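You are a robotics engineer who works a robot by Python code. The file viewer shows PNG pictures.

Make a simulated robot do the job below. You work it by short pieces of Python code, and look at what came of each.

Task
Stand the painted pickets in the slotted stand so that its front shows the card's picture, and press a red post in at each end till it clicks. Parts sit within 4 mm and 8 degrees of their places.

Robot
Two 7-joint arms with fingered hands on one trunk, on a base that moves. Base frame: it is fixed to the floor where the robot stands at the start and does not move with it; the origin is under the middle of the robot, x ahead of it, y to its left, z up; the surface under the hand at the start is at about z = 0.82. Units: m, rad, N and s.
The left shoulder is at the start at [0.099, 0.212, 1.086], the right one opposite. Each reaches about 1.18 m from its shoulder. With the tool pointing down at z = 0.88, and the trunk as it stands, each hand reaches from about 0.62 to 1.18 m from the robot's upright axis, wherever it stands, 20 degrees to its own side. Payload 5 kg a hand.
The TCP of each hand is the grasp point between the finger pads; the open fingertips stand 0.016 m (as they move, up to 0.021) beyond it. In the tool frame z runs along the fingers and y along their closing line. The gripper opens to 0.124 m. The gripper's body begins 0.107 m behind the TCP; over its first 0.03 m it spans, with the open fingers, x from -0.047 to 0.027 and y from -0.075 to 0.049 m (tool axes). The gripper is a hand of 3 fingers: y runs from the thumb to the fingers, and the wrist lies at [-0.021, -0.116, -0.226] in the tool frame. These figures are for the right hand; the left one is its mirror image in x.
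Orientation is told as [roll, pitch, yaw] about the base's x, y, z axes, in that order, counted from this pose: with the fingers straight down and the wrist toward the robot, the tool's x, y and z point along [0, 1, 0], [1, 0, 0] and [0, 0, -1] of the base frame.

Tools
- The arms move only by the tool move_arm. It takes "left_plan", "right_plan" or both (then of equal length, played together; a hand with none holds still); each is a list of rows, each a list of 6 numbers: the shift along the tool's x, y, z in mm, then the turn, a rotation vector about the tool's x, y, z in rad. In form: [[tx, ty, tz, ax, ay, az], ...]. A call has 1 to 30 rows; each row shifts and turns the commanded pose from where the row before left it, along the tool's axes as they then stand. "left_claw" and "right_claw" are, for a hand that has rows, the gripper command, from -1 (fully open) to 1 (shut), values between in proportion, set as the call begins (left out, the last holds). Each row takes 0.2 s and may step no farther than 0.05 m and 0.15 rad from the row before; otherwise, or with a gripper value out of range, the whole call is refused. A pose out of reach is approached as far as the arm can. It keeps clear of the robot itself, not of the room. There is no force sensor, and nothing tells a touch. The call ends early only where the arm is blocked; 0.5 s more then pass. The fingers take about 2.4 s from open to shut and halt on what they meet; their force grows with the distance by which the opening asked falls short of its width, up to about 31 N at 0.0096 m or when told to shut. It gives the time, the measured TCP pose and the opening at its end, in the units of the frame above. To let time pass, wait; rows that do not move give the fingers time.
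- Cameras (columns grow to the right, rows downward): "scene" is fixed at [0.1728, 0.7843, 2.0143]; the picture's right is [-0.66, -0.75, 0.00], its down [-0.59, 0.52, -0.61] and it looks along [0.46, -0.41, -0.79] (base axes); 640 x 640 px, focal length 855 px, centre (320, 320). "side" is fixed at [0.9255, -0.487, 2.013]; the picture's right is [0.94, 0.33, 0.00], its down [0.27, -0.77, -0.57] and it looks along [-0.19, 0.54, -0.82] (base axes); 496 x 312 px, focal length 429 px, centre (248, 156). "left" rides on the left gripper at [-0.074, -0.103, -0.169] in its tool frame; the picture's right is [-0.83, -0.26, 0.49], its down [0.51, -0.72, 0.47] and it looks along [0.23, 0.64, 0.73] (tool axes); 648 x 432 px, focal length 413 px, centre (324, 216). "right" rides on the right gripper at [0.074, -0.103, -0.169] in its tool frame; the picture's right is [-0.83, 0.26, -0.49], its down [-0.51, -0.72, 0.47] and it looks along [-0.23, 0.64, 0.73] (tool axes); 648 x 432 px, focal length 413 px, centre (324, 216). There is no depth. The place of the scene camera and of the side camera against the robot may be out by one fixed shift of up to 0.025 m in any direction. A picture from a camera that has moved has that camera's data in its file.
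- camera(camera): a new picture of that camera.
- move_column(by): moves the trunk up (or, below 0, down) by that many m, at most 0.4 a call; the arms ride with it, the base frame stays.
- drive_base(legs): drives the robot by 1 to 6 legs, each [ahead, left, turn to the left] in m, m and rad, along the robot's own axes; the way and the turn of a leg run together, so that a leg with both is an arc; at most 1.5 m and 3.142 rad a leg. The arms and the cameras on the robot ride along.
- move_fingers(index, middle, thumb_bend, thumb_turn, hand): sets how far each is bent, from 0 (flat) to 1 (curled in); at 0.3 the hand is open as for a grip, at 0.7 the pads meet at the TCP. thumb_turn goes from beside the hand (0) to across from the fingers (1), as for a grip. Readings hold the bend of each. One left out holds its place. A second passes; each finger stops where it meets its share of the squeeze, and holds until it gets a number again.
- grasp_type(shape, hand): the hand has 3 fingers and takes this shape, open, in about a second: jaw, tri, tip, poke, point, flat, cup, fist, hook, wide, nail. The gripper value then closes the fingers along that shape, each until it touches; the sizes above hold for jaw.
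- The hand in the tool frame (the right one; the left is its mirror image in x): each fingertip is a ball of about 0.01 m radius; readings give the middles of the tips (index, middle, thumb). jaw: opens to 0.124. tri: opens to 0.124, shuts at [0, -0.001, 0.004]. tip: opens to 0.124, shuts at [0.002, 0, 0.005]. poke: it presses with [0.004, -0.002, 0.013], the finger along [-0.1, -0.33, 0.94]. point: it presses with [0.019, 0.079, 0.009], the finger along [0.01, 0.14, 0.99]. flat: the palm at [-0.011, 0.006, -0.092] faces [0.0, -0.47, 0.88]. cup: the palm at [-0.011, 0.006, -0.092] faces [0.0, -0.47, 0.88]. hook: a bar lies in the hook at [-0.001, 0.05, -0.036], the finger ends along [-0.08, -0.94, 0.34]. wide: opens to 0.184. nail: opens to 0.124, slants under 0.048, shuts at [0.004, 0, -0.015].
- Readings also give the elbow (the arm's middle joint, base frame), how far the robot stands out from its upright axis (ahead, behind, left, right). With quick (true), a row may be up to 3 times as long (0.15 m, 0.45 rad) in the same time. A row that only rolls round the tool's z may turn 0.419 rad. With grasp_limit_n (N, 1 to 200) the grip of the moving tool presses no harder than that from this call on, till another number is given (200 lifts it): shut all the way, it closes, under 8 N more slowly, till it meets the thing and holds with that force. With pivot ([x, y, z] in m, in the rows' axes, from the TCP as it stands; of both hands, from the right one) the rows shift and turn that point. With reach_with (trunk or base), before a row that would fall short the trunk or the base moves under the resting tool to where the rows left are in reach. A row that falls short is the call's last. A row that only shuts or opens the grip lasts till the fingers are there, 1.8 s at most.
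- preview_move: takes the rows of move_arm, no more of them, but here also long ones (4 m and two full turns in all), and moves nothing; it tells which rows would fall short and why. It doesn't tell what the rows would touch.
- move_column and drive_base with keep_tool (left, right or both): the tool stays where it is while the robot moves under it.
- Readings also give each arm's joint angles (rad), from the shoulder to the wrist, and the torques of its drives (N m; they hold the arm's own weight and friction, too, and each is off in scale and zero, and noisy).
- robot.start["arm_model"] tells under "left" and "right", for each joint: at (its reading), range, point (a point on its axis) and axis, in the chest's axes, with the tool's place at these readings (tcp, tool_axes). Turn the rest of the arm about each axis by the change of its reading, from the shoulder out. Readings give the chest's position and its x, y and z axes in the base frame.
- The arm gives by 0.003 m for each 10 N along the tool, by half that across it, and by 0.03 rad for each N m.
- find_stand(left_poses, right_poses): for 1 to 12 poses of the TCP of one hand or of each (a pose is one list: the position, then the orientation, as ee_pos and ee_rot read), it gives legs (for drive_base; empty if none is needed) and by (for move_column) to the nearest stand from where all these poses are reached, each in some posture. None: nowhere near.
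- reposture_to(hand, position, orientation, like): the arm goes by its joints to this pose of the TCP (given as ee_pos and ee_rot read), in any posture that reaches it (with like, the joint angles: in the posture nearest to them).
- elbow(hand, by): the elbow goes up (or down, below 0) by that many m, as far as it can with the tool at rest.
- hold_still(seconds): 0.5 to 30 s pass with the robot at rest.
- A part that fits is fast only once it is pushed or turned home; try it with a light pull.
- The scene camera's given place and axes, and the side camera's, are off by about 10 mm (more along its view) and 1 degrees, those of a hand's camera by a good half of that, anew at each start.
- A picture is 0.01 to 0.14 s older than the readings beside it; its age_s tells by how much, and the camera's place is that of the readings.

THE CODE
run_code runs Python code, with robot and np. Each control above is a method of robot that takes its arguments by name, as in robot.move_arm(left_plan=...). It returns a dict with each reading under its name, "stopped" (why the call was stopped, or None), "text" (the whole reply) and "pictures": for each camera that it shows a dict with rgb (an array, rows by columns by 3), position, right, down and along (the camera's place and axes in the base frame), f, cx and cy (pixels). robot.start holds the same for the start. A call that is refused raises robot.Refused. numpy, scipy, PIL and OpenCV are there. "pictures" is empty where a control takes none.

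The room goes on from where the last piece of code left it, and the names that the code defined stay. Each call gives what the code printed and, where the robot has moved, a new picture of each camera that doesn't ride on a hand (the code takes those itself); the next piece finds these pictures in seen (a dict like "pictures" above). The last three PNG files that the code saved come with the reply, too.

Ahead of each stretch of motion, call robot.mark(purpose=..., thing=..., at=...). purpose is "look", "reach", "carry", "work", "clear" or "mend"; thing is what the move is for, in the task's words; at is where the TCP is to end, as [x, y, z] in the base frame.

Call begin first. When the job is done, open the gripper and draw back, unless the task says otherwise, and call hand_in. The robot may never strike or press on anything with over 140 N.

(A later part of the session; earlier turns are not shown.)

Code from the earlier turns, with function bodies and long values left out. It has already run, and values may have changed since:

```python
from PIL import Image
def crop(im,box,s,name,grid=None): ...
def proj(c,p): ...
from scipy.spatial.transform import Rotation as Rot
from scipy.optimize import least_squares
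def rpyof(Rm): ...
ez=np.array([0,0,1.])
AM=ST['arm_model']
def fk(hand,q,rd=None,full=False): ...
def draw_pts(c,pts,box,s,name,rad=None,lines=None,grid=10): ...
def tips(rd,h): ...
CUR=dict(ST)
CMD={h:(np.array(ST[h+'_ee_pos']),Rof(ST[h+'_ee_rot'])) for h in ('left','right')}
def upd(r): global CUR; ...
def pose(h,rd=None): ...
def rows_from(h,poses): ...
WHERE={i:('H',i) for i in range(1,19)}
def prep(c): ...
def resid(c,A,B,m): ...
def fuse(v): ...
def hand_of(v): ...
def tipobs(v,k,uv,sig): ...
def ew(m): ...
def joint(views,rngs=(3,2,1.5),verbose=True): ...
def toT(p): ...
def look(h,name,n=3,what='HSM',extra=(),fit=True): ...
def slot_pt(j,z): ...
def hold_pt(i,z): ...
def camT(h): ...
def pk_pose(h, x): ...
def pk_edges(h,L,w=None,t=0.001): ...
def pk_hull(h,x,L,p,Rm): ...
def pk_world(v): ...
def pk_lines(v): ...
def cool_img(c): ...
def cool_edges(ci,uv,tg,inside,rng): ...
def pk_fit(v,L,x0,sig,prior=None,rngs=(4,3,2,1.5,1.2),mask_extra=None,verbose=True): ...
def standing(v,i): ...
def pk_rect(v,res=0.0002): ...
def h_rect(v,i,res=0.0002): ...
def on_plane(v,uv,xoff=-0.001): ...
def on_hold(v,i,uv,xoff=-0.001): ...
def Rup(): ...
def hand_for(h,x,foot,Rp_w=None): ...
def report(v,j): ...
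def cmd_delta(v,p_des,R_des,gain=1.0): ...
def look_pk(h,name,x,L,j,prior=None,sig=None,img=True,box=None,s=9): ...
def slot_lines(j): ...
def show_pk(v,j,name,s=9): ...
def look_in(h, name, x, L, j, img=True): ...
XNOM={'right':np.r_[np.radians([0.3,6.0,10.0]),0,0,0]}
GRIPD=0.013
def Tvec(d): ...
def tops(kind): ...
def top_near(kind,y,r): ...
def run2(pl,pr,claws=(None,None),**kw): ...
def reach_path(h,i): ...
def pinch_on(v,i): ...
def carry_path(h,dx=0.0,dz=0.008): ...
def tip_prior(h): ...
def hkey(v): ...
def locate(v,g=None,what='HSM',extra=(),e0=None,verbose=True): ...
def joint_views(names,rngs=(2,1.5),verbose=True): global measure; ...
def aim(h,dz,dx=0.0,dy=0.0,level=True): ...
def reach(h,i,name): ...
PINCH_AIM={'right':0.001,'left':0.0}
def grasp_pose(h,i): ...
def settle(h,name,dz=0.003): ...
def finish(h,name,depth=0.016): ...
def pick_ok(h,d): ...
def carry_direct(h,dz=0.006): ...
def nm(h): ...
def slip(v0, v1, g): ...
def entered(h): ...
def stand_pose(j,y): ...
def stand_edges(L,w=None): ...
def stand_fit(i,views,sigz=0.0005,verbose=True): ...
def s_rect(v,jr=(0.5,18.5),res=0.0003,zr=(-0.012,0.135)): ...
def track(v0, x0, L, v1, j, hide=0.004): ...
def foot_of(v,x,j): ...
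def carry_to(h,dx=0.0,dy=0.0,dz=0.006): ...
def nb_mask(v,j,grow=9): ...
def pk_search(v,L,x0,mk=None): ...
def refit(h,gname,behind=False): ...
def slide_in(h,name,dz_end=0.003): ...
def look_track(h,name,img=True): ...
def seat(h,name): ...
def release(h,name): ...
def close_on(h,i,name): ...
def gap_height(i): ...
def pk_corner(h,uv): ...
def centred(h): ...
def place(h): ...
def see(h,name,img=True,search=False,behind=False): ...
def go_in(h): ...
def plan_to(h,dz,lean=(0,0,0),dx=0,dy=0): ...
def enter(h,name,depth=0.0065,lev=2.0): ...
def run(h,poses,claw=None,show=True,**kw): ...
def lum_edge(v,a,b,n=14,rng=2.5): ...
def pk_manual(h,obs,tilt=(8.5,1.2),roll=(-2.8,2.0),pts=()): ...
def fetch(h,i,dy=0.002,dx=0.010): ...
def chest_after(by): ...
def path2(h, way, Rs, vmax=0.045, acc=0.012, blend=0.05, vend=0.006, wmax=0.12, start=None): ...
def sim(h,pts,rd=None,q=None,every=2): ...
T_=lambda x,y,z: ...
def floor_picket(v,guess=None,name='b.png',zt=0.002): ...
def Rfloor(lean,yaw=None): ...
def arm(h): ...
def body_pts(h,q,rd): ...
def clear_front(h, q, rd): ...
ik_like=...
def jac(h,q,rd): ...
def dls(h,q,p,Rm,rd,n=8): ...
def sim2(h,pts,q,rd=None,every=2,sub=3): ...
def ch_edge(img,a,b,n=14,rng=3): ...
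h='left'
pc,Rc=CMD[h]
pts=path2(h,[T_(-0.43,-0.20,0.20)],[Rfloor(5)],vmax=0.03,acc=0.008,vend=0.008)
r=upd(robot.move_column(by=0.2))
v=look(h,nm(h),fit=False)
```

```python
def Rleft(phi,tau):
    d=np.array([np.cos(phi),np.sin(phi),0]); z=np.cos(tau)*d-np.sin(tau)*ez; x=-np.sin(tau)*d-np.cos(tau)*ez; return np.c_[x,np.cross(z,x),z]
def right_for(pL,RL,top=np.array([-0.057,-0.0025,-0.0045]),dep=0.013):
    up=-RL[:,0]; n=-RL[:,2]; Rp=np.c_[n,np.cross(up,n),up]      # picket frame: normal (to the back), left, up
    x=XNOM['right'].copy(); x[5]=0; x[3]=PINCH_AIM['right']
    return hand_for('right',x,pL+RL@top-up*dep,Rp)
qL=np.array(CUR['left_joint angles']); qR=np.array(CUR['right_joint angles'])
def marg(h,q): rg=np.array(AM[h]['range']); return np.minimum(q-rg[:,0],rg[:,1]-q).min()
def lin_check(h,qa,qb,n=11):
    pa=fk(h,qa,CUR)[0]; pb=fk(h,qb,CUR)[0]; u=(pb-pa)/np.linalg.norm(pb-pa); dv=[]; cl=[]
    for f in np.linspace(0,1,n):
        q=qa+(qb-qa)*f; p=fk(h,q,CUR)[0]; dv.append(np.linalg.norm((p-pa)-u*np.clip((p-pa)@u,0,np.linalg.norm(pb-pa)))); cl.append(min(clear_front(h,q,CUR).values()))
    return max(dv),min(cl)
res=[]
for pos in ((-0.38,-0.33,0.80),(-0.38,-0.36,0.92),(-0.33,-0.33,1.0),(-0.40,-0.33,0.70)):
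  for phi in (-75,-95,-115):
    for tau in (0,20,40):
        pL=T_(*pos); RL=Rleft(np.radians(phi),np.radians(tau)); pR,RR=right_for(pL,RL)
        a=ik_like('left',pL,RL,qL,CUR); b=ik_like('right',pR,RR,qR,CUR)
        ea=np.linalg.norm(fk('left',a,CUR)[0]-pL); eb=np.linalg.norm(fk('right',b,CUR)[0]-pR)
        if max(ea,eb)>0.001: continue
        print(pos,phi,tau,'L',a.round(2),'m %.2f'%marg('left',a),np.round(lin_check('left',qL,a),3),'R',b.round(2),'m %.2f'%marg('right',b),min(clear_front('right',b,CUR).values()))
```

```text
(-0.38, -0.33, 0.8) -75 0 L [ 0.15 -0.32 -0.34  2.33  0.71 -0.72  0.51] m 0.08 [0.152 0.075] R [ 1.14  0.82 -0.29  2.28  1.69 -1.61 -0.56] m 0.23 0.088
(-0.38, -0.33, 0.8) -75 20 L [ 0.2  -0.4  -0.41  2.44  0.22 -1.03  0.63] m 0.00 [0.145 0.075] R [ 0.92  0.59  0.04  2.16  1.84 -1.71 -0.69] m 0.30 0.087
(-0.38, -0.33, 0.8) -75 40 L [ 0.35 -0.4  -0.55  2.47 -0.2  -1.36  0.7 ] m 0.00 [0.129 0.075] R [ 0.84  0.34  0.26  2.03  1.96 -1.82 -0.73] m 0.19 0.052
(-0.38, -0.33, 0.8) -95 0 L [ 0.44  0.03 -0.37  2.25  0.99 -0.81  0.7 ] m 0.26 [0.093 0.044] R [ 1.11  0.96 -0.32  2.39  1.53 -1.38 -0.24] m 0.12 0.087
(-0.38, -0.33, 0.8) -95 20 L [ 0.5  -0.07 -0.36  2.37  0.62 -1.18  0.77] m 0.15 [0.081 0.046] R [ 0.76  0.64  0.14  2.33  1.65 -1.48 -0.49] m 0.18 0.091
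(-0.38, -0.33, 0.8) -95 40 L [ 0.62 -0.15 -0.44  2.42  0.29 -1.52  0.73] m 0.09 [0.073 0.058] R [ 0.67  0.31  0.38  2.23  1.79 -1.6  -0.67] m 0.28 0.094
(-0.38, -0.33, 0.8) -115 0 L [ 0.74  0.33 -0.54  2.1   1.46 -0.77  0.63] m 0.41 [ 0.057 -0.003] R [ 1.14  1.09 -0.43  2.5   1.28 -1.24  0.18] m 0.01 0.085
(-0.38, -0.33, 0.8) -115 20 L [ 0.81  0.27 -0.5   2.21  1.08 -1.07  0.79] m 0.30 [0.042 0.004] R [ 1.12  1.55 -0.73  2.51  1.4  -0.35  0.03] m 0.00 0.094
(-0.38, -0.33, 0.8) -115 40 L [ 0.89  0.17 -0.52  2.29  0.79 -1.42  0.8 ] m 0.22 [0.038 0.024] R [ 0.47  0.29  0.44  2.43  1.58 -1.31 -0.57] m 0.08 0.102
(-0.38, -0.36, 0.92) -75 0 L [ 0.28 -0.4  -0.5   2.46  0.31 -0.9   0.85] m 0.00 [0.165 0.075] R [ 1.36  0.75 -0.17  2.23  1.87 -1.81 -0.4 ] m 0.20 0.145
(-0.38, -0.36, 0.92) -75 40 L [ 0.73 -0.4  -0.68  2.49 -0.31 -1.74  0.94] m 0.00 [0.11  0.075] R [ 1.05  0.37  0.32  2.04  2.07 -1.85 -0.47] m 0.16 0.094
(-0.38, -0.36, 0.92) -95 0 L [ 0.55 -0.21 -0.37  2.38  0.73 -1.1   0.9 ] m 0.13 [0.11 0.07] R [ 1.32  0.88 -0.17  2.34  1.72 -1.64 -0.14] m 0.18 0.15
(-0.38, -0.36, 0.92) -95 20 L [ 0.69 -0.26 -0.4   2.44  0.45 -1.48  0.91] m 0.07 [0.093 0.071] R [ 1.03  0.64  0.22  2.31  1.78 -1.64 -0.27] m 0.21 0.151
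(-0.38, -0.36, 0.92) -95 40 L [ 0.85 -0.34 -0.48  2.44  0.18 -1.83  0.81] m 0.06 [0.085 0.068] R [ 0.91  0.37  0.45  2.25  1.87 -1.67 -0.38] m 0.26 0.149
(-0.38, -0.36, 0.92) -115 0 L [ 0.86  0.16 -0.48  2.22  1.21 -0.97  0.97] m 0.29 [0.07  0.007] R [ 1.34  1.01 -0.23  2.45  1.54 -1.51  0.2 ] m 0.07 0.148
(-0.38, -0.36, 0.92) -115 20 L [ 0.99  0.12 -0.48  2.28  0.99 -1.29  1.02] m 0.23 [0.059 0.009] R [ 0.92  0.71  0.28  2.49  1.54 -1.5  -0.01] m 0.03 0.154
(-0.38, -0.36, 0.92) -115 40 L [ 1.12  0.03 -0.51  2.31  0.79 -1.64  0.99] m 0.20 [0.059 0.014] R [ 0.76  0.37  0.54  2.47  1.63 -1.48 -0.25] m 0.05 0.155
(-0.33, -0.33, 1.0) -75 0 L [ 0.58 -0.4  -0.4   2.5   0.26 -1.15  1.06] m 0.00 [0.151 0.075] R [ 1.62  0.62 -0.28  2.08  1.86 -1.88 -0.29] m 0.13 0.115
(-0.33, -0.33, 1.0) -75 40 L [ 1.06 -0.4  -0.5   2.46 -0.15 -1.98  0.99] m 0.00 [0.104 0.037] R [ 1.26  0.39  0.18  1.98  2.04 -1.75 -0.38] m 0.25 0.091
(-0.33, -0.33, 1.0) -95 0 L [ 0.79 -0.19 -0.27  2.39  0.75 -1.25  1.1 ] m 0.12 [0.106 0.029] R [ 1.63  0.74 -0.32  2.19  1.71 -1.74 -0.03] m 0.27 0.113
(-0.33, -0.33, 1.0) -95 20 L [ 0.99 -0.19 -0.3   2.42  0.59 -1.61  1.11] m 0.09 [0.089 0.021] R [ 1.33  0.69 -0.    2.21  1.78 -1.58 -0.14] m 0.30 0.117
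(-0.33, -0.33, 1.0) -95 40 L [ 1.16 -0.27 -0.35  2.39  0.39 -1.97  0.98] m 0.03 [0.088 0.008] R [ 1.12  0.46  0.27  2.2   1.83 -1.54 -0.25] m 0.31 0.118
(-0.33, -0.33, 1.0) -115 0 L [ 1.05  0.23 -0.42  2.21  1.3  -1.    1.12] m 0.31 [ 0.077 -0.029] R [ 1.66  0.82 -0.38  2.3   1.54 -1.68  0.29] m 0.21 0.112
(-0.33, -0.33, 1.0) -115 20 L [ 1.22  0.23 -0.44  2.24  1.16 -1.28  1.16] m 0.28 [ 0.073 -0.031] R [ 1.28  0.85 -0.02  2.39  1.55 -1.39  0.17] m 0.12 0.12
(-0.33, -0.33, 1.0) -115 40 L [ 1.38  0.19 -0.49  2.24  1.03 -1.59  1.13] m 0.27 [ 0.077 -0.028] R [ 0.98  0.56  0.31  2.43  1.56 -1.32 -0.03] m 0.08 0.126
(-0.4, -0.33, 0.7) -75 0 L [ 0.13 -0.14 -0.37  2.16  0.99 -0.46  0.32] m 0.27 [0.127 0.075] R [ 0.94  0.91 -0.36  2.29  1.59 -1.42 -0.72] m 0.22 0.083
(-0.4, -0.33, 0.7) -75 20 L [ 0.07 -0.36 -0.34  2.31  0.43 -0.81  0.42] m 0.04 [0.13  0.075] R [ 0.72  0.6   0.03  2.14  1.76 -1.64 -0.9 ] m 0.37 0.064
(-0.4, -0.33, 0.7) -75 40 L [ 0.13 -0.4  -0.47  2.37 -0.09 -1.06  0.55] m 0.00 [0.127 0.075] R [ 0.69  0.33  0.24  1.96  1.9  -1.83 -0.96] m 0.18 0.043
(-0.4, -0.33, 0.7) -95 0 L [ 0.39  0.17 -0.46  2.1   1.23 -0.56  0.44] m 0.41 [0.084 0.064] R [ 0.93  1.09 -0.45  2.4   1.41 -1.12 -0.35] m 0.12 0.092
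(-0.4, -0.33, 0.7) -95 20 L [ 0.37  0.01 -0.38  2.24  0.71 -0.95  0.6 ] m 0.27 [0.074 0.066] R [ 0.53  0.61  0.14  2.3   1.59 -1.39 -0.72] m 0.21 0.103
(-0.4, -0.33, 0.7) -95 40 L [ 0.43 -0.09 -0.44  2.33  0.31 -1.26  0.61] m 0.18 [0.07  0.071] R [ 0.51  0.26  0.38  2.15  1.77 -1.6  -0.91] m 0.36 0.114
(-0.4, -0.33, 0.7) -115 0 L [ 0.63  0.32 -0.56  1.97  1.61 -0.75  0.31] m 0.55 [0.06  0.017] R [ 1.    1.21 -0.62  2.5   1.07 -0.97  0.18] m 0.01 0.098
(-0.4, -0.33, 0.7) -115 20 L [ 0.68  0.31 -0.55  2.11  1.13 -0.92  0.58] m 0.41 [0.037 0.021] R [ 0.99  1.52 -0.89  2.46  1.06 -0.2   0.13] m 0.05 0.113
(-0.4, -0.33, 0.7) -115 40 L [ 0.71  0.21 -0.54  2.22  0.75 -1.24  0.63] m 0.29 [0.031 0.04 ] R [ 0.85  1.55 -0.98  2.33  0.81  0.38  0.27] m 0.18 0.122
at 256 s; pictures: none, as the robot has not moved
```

```python
def ik_elbow(h,p,Rm,qs,ez_,rd=None):
    rd=rd or CUR; rg=np.array(AM[h]['range'])
    def f(q):
        pp,RR,J=fk(h,q,rd,True); return np.r_[(pp-p)*100,Rot.from_matrix(RR@Rm.T).as_rotvec()*30,(J[3][2]-ez_)*5,0.01*(q-qs)]
    return least_squares(f,np.clip(qs,rg[:,0]+.01,rg[:,1]-.01),bounds=(rg[:,0],rg[:,1])).x
for pos in ((-0.38,-0.36,0.92),(-0.36,-0.36,0.95),(-0.37,-0.34,0.88)):
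  for phi in (-90,-100):
    for zel in (0.70,0.76):
        pL=T_(*pos); RL=Rleft(np.radians(phi),0); a=ik_elbow('left',pL,RL,np.array([0.9,0.4,-0.9,2.3,0.8,-0.8,0.8]),zel); J=fk('left',a,CUR,True)[2]
        print(pos,phi,zel,a.round(2),'m %.2f'%marg('left',a),np.round(lin_check('left',qL,a),3),'elbow',J[3].round(2),'wrist',J[5].round(2),'err %.4f'%np.linalg.norm(fk('left',a,CUR)[0]-pL))
J=fk('right',qR,CUR,True)[2]; print(J[3],J[5],{k:c.round(3) for k,(c,r_) in body_pts('right',qR,CUR).items()},T_(-0.38,-0.36,0.92))
```

```text
(-0.38, -0.36, 0.92) -90 0.7 [ 1.09  0.51 -0.99  2.41  0.   -0.68  2.22] m 0.10 [0.061 0.042] elbow [0.31 0.42 0.7 ] wrist [0.41 0.04 0.9 ] err 0.0000
(-0.38, -0.36, 0.92) -90 0.76 [ 1.29  0.6  -1.19  2.41 -0.19 -0.7   2.55] m 0.10 [0.067 0.033] elbow [0.36 0.45 0.76] wrist [0.41 0.04 0.9 ] err 0.0000
(-0.38, -0.36, 0.92) -100 0.7 [ 1.08  0.51 -0.89  2.35  0.46 -0.55  1.85] m 0.16 [0.059 0.03 ] elbow [0.3  0.42 0.7 ] wrist [0.45 0.05 0.9 ] err 0.0000
(-0.38, -0.36, 0.92) -100 0.76 [ 1.27  0.62 -1.09  2.35  0.18 -0.48  2.25] m 0.16 [0.067 0.02 ] elbow [0.36 0.46 0.76] wrist [0.45 0.05 0.9 ] err 0.0000
(-0.36, -0.36, 0.95) -90 0.7 [ 1.11  0.47 -0.91  2.41  0.14 -0.72  2.12] m 0.11 [0.065 0.025] elbow [0.32 0.4  0.7 ] wrist [0.43 0.04 0.93] err 0.0000
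(-0.36, -0.36, 0.95) -90 0.76 [ 1.3   0.58 -1.09  2.41 -0.04 -0.71  2.43] m 0.11 [0.069 0.016] elbow [0.37 0.45 0.76] wrist [0.43 0.04 0.93] err 0.0000
(-0.36, -0.36, 0.95) -100 0.7 [ 1.1   0.47 -0.81  2.34  0.58 -0.61  1.77] m 0.17 [0.063 0.014] elbow [0.32 0.41 0.7 ] wrist [0.47 0.06 0.93] err 0.0000
(-0.36, -0.36, 0.95) -100 0.76 [ 1.28  0.59 -1.    2.34  0.35 -0.52  2.12] m 0.17 [0.069 0.004] elbow [0.36 0.45 0.76] wrist [0.47 0.06 0.93] err 0.0000
(-0.37, -0.34, 0.88) -90 0.7 [ 1.02  0.58 -0.97  2.37 -0.03 -0.55  2.23] m 0.14 [0.056 0.036] elbow [0.27 0.45 0.7 ] wrist [0.41 0.06 0.86] err 0.0000
(-0.37, -0.34, 0.88) -90 0.76 [ 1.23  0.67 -1.2   2.37 -0.29 -0.59  2.62] m 0.14 [0.064 0.027] elbow [0.33 0.48 0.76] wrist [0.41 0.06 0.86] err 0.0000
(-0.37, -0.34, 0.88) -100 0.7 [ 1.01  0.57 -0.88  2.31  0.53 -0.43  1.74] m 0.21 [0.053 0.024] elbow [0.28 0.45 0.7 ] wrist [0.45 0.07 0.86] err 0.0000
(-0.37, -0.34, 0.88) -100 0.76 [ 1.21  0.68 -1.1   2.31  0.13 -0.36  2.26] m 0.21 [0.063 0.015] elbow [0.33 0.49 0.76] wrist [0.45 0.07 0.86] err 0.0000
[ 0.2906 -0.6388  0.9713] [ 0.5332 -0.3783  1.2352] {'elbow': array([ 0.291, -0.639,  0.971]), 'fore': array([ 0.443, -0.475,  1.138]), 'wrist': array([ 0.533, -0.378,  1.235]), 'palm': array([ 0.646, -0.368,  1.135]), 'tcp': array([ 0.682, -0.371,  1.029]), 'cam': array([ 0.563, -0.285,  1.181])} [ 0.5234 -0.1895  0.92  ]
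at 256 s; pictures: none, as the robot has not moved
```

```python
pL=T_(-0.38,-0.36,0.92); RL=Rleft(np.radians(-90),0); a=ik_elbow('left',pL,RL,np.array([1.09,0.51,-0.99,2.41,0,-0.68,2.22]),0.70)
robot.mark(purpose='mend',thing='picket for slot 18, handed to the right hand',at=[float(q) for q in pL])
r=upd(robot.reposture_to(hand='left',position=[float(x) for x in pL],orientation=[float(x) for x in rpyof(RL)],like=[float(x) for x in a]))
CMD['left']=(pL,RL); print(r['stopped'],r['time'],pose('left')[0]-pL,Rot.from_matrix(pose('left')[1]@RL.T).as_rotvec(),r['left_opening'],r['left_fingertips']); arm('left')
v=look('left',nm('left'),fit=False); crop(v['pic']['rgb'],(230,200,480,400),5,'a.png',10); Image.fromarray(v['pic']['rgb']).resize((1296,864)).save('b.png')
```

```text
None 261.2 [-0.0002 -0.0001  0.0006] [ 0.0038 -0.001   0.    ] 0.0097 [[-0.0066, 0.0131, -0.0147], [0.0133, -0.0037, -0.0694], [-0.0019, -0.0181, -0.0155]]
left [ 1.377  0.625 -1.278  2.409 -0.257 -0.716  2.662] elbow [-0.398  0.308  0.787] wrist [-0.453 -0.117  0.899]
at 261 s; pictures: scene, side, a.png, b.png
```

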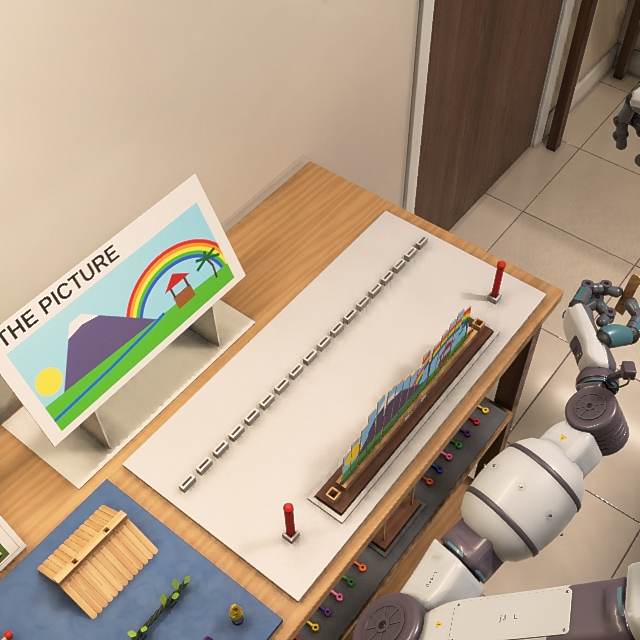

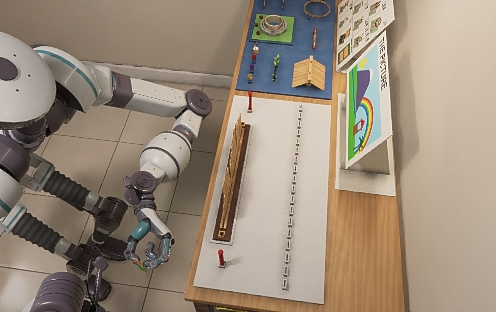

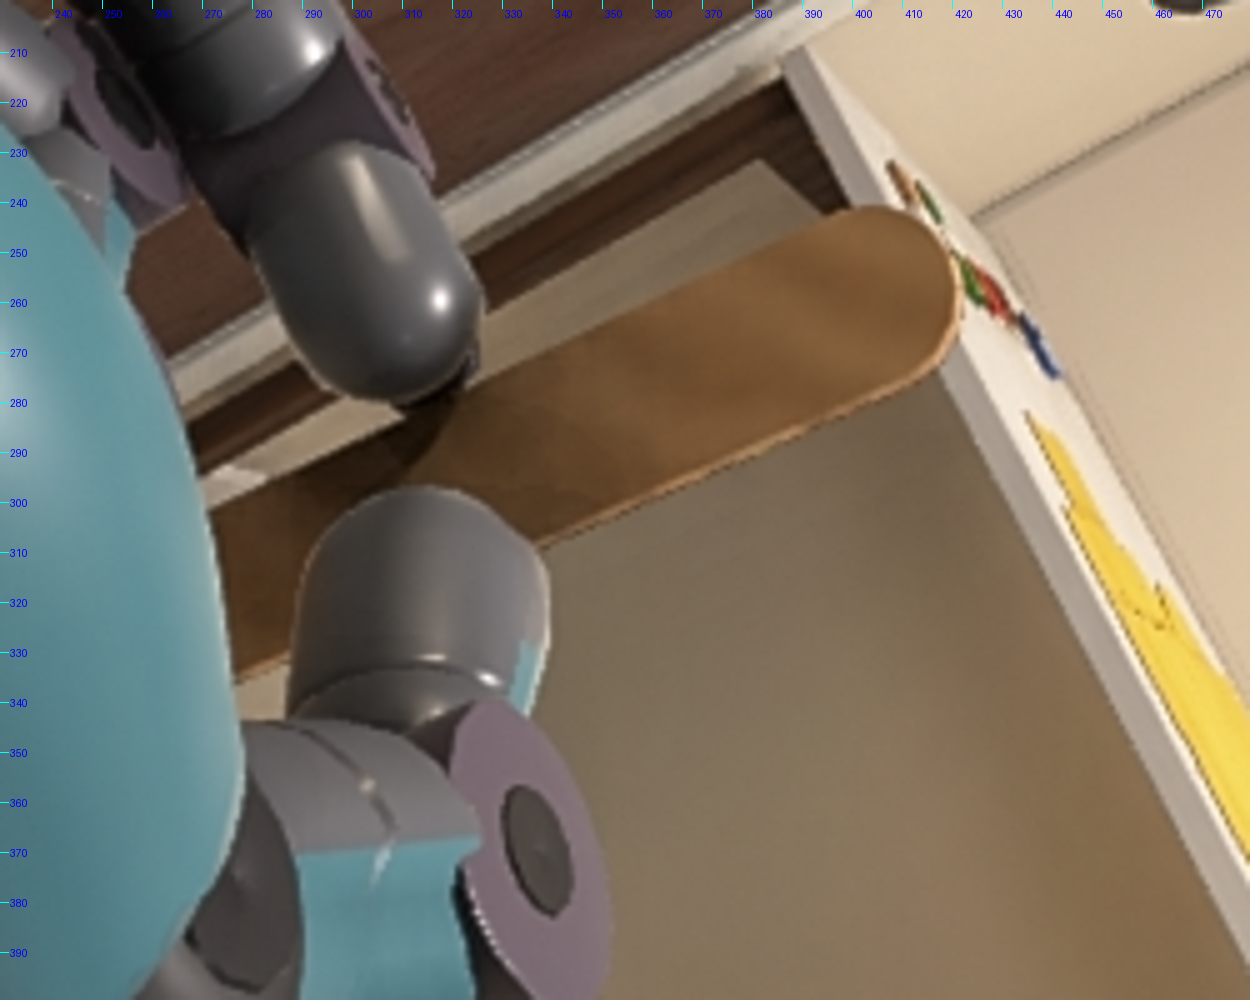

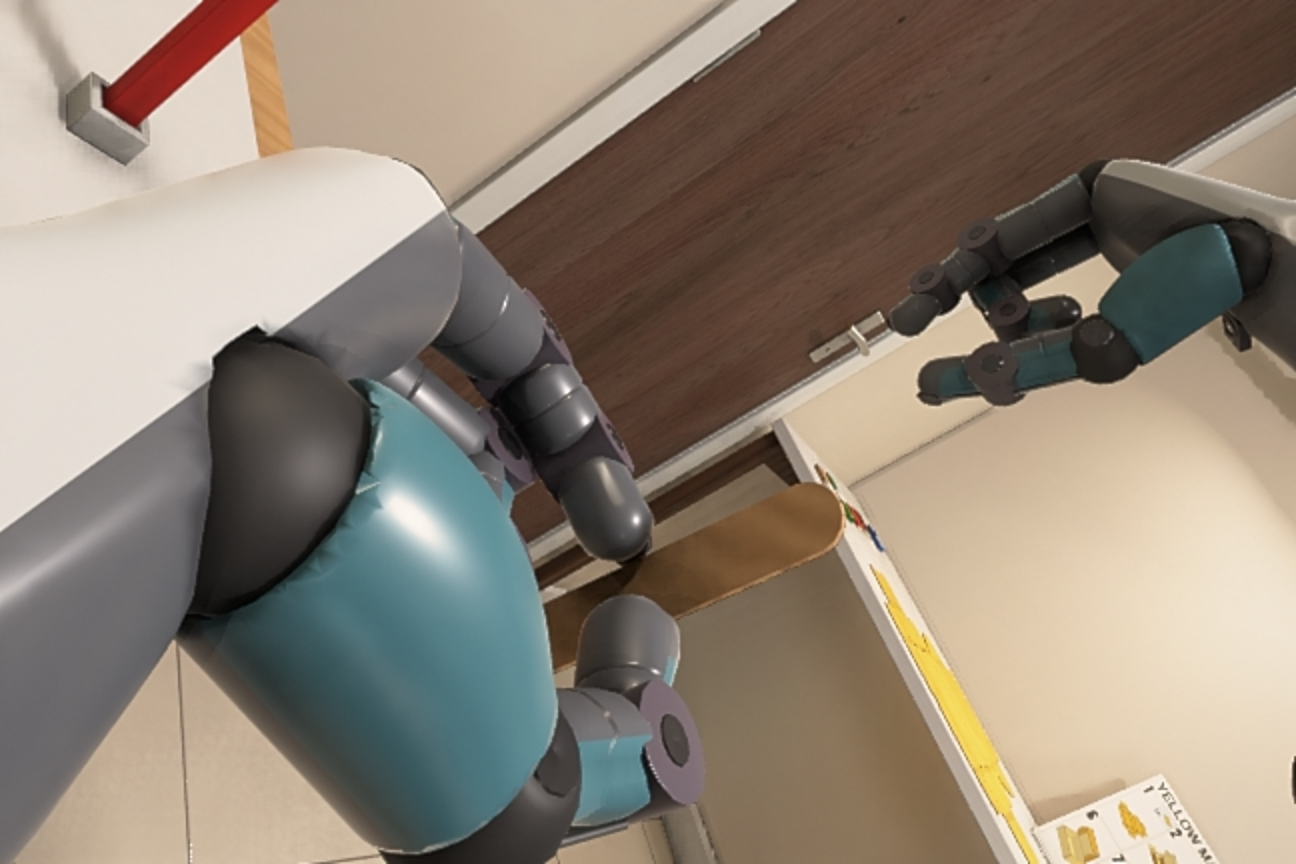

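```python
LP=0.0958; HW=0.0089
def outline(L=LP,w=HW,n=9):
    a=np.linspace(0,np.pi,n); return np.vstack([[[w,0]],np.c_[w*np.cos(a),L-w+w*np.sin(a)],[[-w,0]],[[w,0]]])
def pk_in_left(y):
    # y: turn (3) and shift (3) of the picket about the nails, in the left tool frame
    R0=np.c_[[0,0,-1.],[0,-1,0],[-1,0,0]]; R0[:,1]=np.cross(R0[:,2],R0[:,0]); Rp=Rot.from_rotvec(y[:3]).as_matrix()@R0
    return np.array([-0.004,-0.0025,-0.0045])+y[3:6]-Rp[:,2]*0.042,Rp
def face_res(c,o,Rp,uvs,xx):
    # distance (px) of picture points from the outline of the face at xx
    ol=outline(n=25); Q=proj(c,o+np.c_[np.full(len(ol),xx),ol]@Rp.T); a,b=Q[:-1],Q[1:]; t=b-a; L2=(t**2).sum(1)+1e-12; out=[]
    for q in uvs:
        f=np.clip(((q-a)*t).sum(1)/L2,0,1); d=q-(a+t*f[:,None]); k=np.argmin((d**2).sum(1)); out.append((t[k,0]*d[k,1]-t[k,1]*d[k,0])/np.sqrt(L2[k]))
    return np.array(out)
def left_obs(v,far,near,arc):
    return dict(b=np.vstack([lum_edge(v,*far,rng=1.5,n=8),arc]),f=lum_edge(v,*near,rng=1.0,n=8))
ct=camT('left')
im=v['pic']['rgb'].astype(np.float32); chroma=(im[...,0]-im[...,2])/(im.sum(2)+10)
ob=np.vstack([ch_edge(chroma,(332,273),(385,247.5),n=8,rng=2),lum_edge(v,(274,300.5),(305,285.5),n=4,rng=1.5),[[404,240.5],[411,242.3],[416.5,247.5],[420,255],[420.3,262],[416,272],[400,280],[370,293.3],[345,304.5]]])
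s=least_squares(lambda y: np.r_[face_res(ct,*pk_in_left(y),ob,0.001)/0.5,y/[0.05,0.1,0.03,0.003,0.001,0.001]],np.zeros(6),x_scale=[.01]*3+[.001]*3,loss='soft_l1'); yL=s.x
print(np.degrees(yL[:3]).round(1),(yL[3:]*1000).round(1),s.fun.round(1))
oL,RpL=pk_in_left(yL); print('top in tool',(oL+RpL[:,2]*LP).round(4))
ol=outline(); draw_pts({**ct,'rgb':v['pic']['rgb']},[],(230,200,480,400),5,'a.png',lines=[oL+np.c_[np.full(len(ol),0.001),ol]@RpL.T])
pl,Rl=hand_of(v); ow,Rw=pl+Rl@oL,Rl@RpL; print(ow,Rw.round(3))
def right_at(ow,Rw,dep=0.0135,up=0.0):
    x=XNOM['right'].copy(); x[5]=LP-dep+up; x[3]=PINCH_AIM['right']; return hand_for('right',x,ow,Rw)
pR,RR=right_at(ow,Rw,up=0.035); print(pR,rpyof(RR))
pts=path2('right',[pR+ez*0.03,pR],[RR,RR],blend=0.03,vmax=0.04,acc=0.012,vend=0.005,wmax=0.14); print(len(pts))
sim2('right',pts,np.array(CUR['right_joint angles']),every=3)
print(robot.preview_move(right_plan=rows_from('right',pts))['text'])
```

```text
[-3.   2.5  2.8] [ 1.9 -0.  -0.1] [ 0.  -0.3 -0.2 -0.3 -0.1 -0.   0.1 -0.   0.1  0.5 -0.1 -0.1  1.4  0.8 -1.  -0.9  0.2  2.2  0.  -0.2 -0.2 -1.   0.4  1.6  0.6 -0.  -0.1]
top in tool [-0.0558 -0.0051 -0.0022]
[ 0.5227 -0.1831  0.8801] [[-0.053 -0.997 -0.049]
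 [ 0.997 -0.051 -0.049]
 [ 0.047 -0.051  0.998]]
[ 0.5167 -0.1892  1.0007] [-0.0414 -0.1543  1.4235]
15
   0 elbow [-0.696 -0.759  0.969] [ 1.51  1.13 -0.33  2.19  1.04 -1.67  0.74] ('tcp', np.float64(0.043))
   3 elbow [-0.72  -0.763  0.969] [ 1.42  1.17 -0.24  2.25  1.27 -1.53  0.51] ('tcp', np.float64(0.068))
   6 elbow [-0.72  -0.76   0.957] [ 1.38  1.15 -0.17  2.27  1.53 -1.46  0.2 ] ('tcp', np.float64(0.101))
   9 elbow [-0.685 -0.746  0.936] [ 1.42  1.06 -0.18  2.27  1.76 -1.5  -0.08] ('tcp', np.float64(0.134))
   12 elbow [-0.648 -0.728  0.915] [ 1.45  0.96 -0.23  2.27  1.9  -1.57 -0.28] ('tcp', np.float64(0.156))
   14 elbow [-0.659 -0.727  0.905] [ 1.4   0.97 -0.22  2.3   1.88 -1.54 -0.29] ('tcp', np.float64(0.157))
every row is in reach
right fingertips at the last pose, as now bent (base frame): [[0.518, -0.166, 1.0], [0.525, -0.203, 1.058], [0.513, -0.211, 0.995]]
at 261 s; pictures: scene, side, a.png
```

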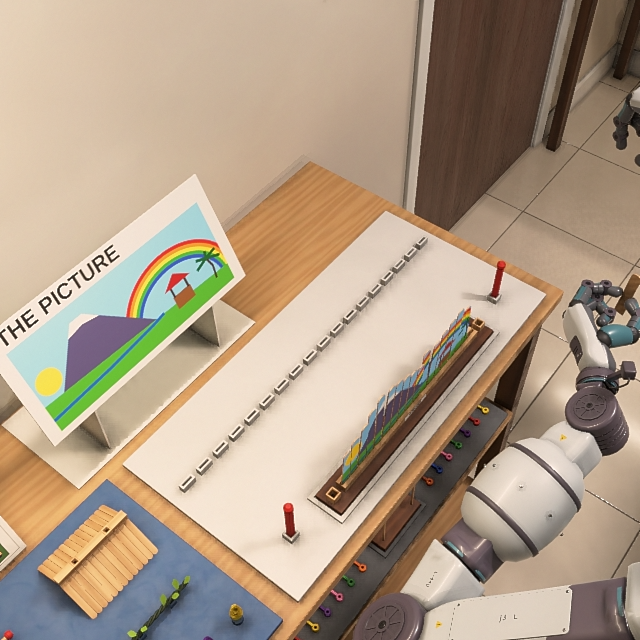

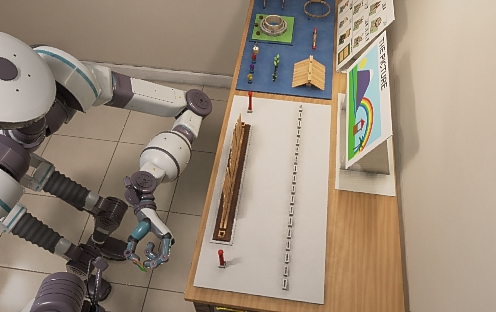

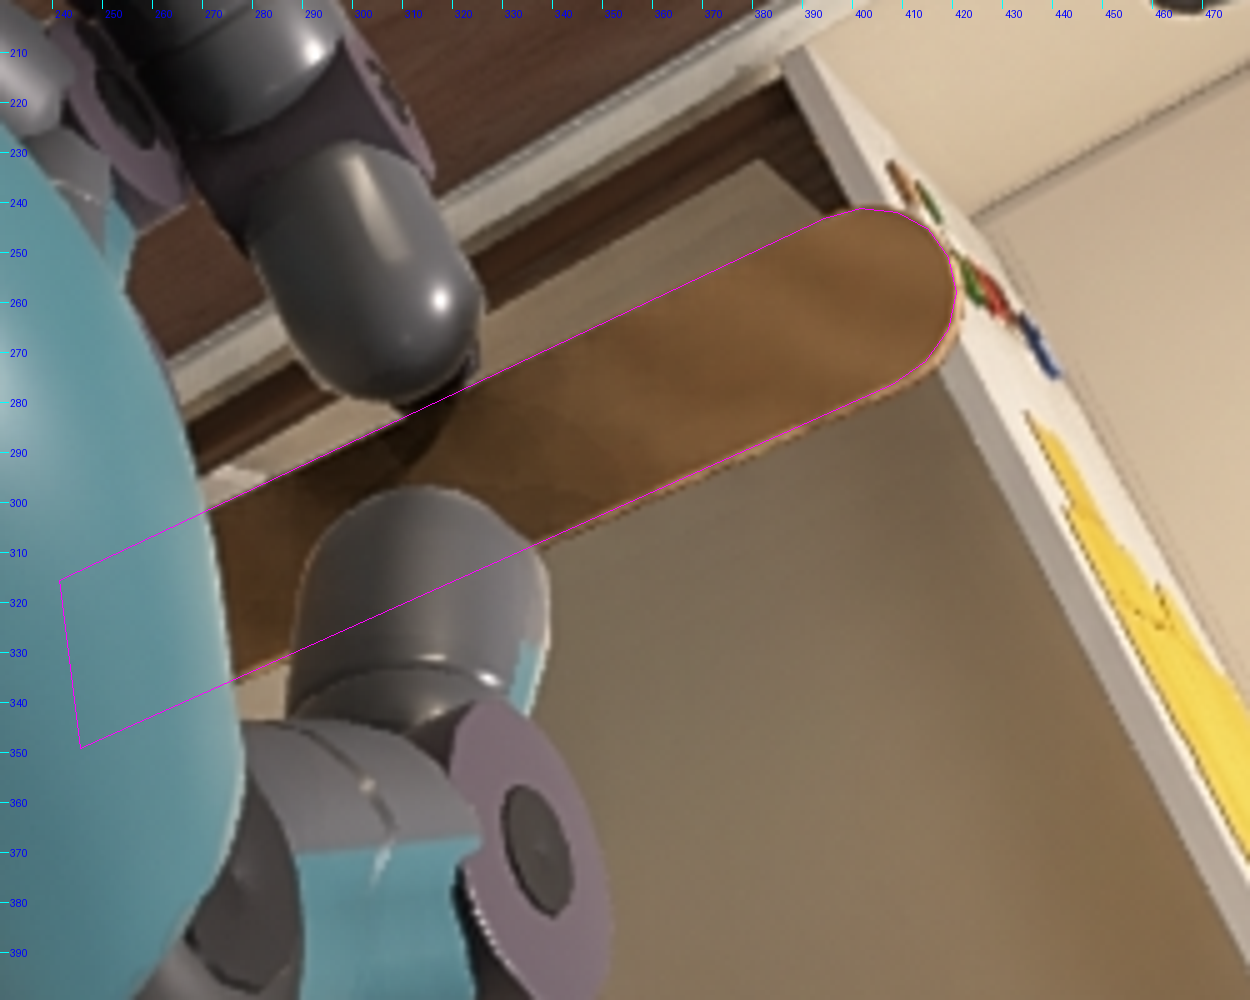

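```python
pR,RR=right_at(ow,Rw,up=0.028); pG,_=right_at(ow,Rw)
robot.mark(purpose='mend',thing='picket for slot 18, taken from the left hand',at=[float(q) for q in pG])
pts=path2('right',[pR+ez*0.035,pR],[RR,RR],blend=0.03,vmax=0.04,acc=0.012,vend=0.005,wmax=0.14)
r=run('right',pts); arm('right')
vr=look('right',nm('right'),fit=False); vl=look('left',nm('left'),fit=False)
pl,Rl=hand_of(vl); ow,Rw=pl+Rl@oL,Rl@RpL
def ol3(o,Rp,xx): ol=outline(n=17); return o+np.c_[np.full(len(ol),xx),ol]@Rp.T
draw_pts(vr['cam'],tips(CUR,'right')[[0,2]],(190,230,400,410),6,'a.png',rad=0.01,lines=[ol3(ow,Rw,-0.001)])
draw_pts(vl['cam'],tips(CUR,'right')[[0,2]],(290,150,560,350),5,'b.png',rad=0.01,lines=[ol3(ow,Rw,0.001)])
```

```text
right t 264.5 rows 15 stopped None pos [ 0.516  -0.1888  0.9956] err mm [-1.1  0.1  1.9] rot err [ 0.0022 -0.0039 -0.003 ] open 0.0244
right [ 1.382  0.979 -0.222  2.306  1.866 -1.524 -0.298] elbow [-0.664 -0.729  0.904] wrist [-0.425 -0.502  1.201]
at 265 s; pictures: scene, side, a.png, b.png
```

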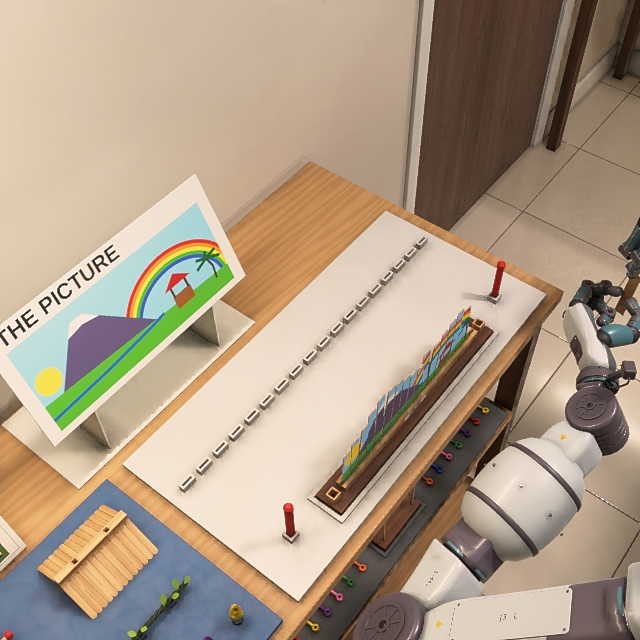

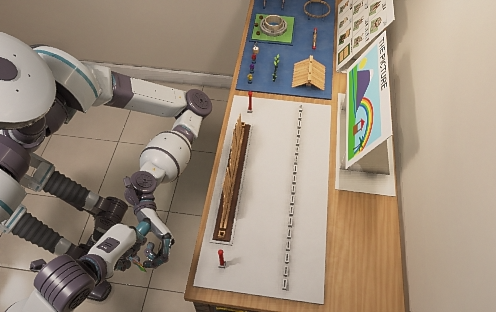

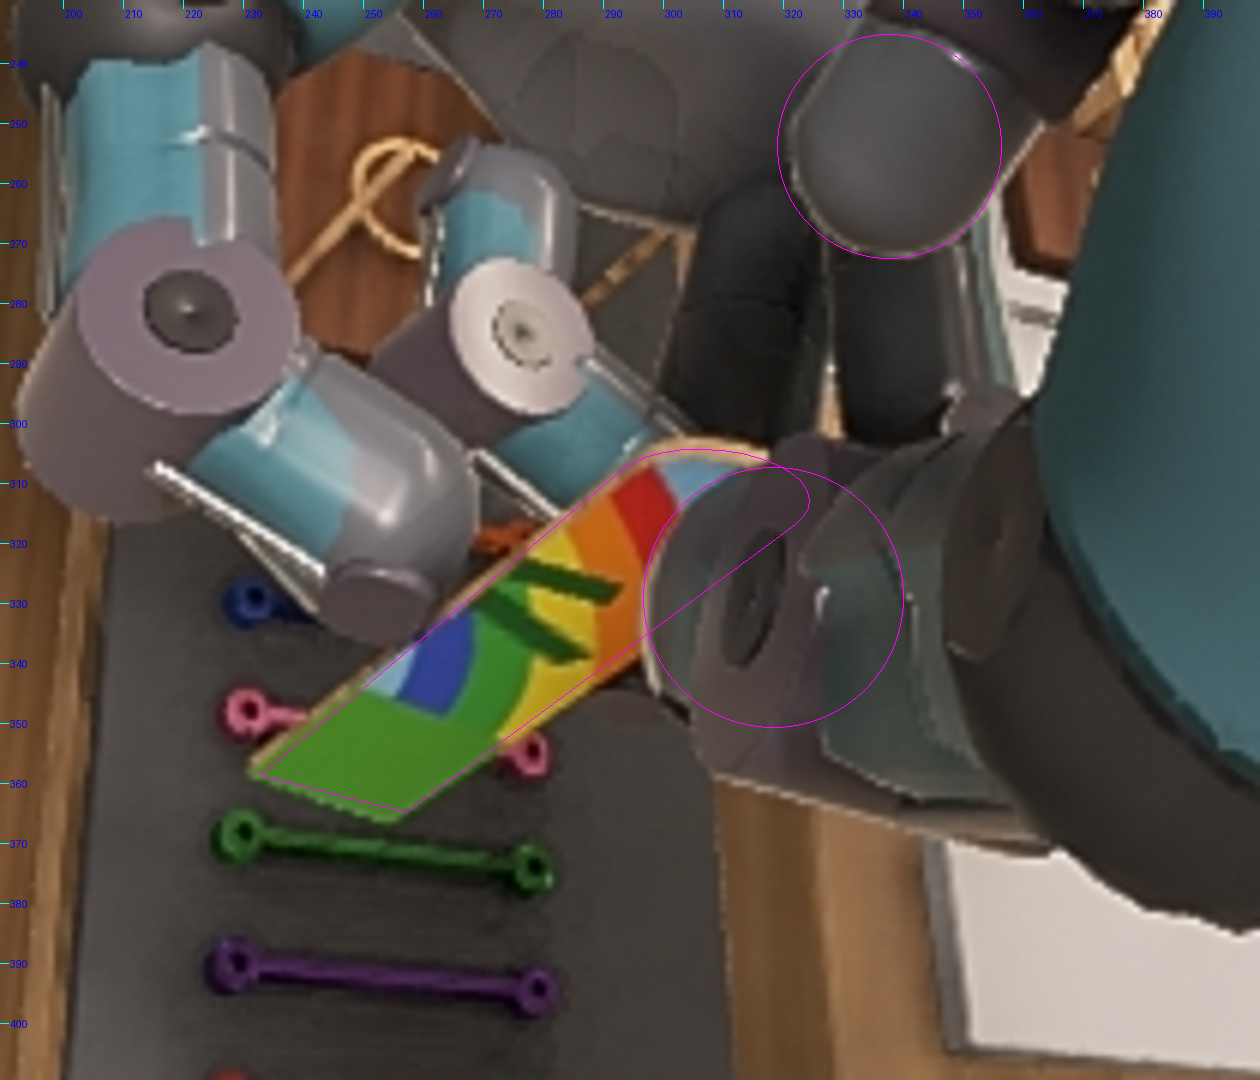

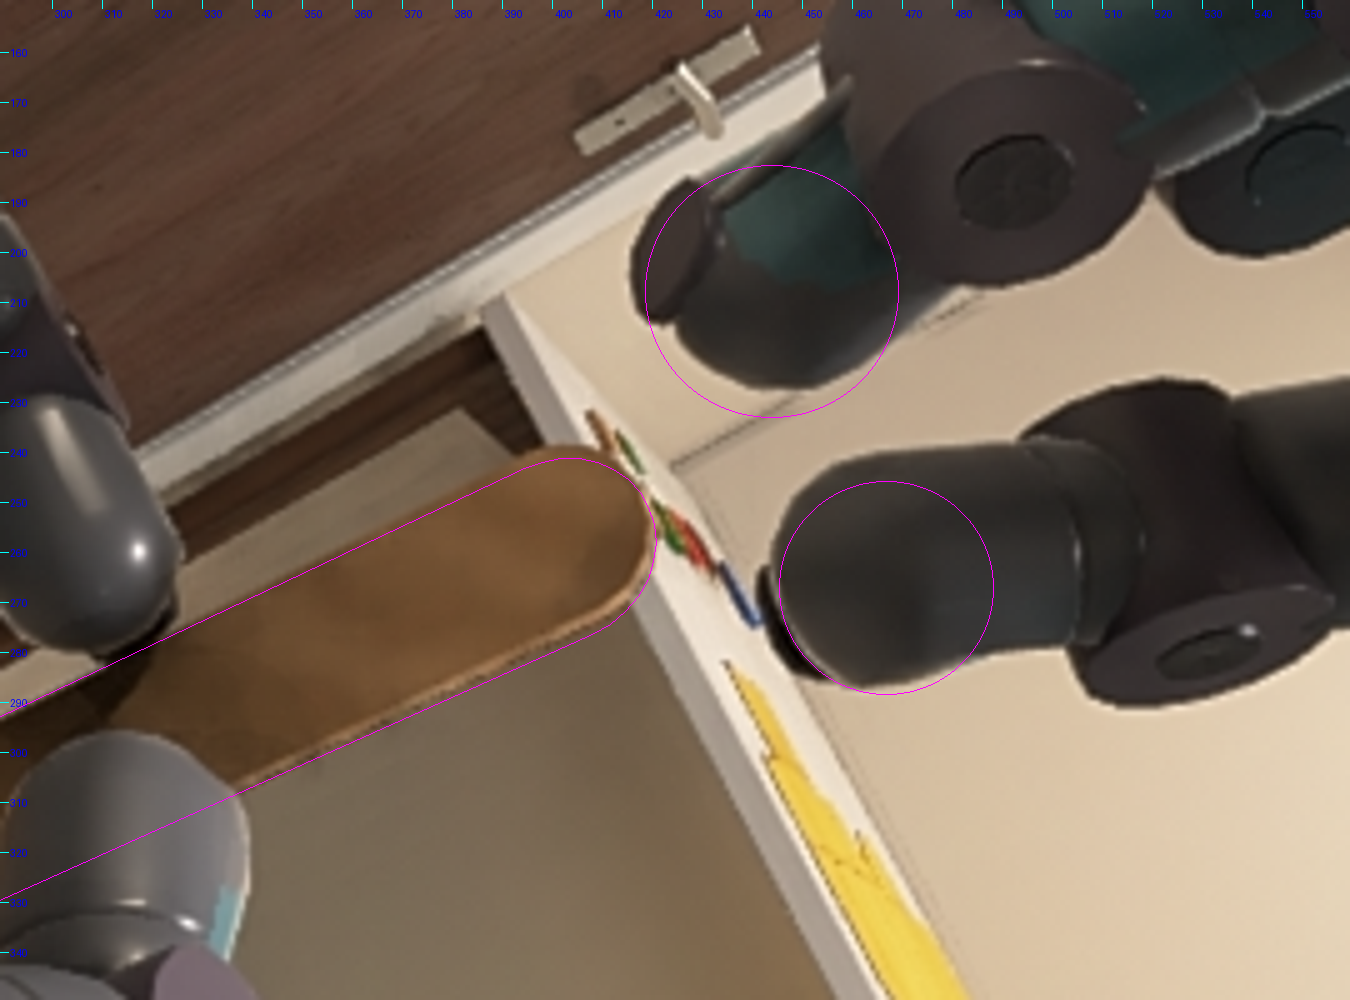

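```python
def chrom(v): im=v['pic']['rgb'].astype(np.float32); return (im[...,0]-im[...,2])/(im.sum(2)+10)
def green(v): im=v['pic']['rgb'].astype(np.float32); return im[...,1]-(im[...,0]+im[...,2])/2
crop(vr['pic']['rgb'],(220,295,330,375),12,'c.png',5)
obR=np.vstack([lum_edge(vr,(234,359.8),(252,366),n=6,rng=1.5),lum_edge(vr,(258,364.5),(270,355.5),n=5,rng=1.5),lum_edge(vr,(283,347),(294,339),n=4,rng=1.5),[[232,357.5],[240,351.5],[248.5,345],[258,337.3],[291,311.5],[299,306.8],[306,305.8]]])
obL=np.vstack([ch_edge(chrom(vl),(332,271.5),(385,245.5),n=8,rng=2),lum_edge(vl,(274,300),(305,284.5),n=4,rng=1.5),[[403,238.3],[410,240.3],[415.5,245.5],[418.8,253],[419,260],[414.5,269],[400,276.5],[370,290.5],[345,302]]])
cR,cL=vr['cam'],vl['cam']
def unpack(y):
    Rp=Rot.from_rotvec(y[:3]).as_matrix()@Rw; o=ow+Rw[:,2]*0.042+y[3:6]-Rp[:,2]*0.042; return o,Rp
def ff(y):
    o,Rp=unpack(y); return np.r_[face_res(cR,o+y[6:9],Rp,obR,-0.001)/0.5,face_res(cL,o,Rp,obL,0.001)/0.5,y/[0.06,0.06,0.1,0.001,0.001,0.003,0.0015,0.0015,0.0015]]
s=least_squares(ff,np.zeros(9),x_scale=[.01]*3+[.001]*6,loss='soft_l1'); y=s.x; print(np.degrees(y[:3]).round(1),(y[3:]*1000).round(1),s.fun.round(1))
o2,R2=unpack(y); oR=o2+y[6:9]
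draw_pts(cR,[],(210,280,340,380),9,'a.png',lines=[ol3(oR,R2,-0.001)]); draw_pts(cL,[],(260,220,440,340),7,'b.png',lines=[ol3(o2,R2,0.001)])
pr,Rr=hand_of(vr); pG,RG=right_at(oR,R2); print('move in picket frame mm',(R2.T@(pG-pr)*1000).round(1),'turn deg',np.degrees(R2.T@Rot.from_matrix(RG@Rr.T).as_rotvec()).round(1))
print(PINCH_AIM,GRIPD)
```

```text
[ 0.1  1.5 -3.9] [ 0.2  0.3  0.1 -0.7 -1.7  0.2] [ 0.4  0.2 -0.1 -0.3 -0.4 -0.2  0.   0.2  0.1 -0.2 -0.3 -0.2  0.  -0.5 -0.5 -0.8 -0.3  0.  -0.3 -0.   0.1 -0.4  0.1  0.2  0.1 -0.1  0.   0.3  0.2  0.3  0.1
 -0.1 -0.  -0.   1.6  0.2 -1.6 -1.   1.   2.7  0.7  0.2 -0.5  0.   0.4 -0.7  0.2  0.3  0.  -0.5 -1.1  0.1]
move in picket frame mm [ -2.1  -2.2 -29.3] turn deg [ 1.6  0.  -3.8]
{'right': 0.002, 'left': 0.0015} 0.013
at 265 s; pictures: c.png, a.png, b.png
```

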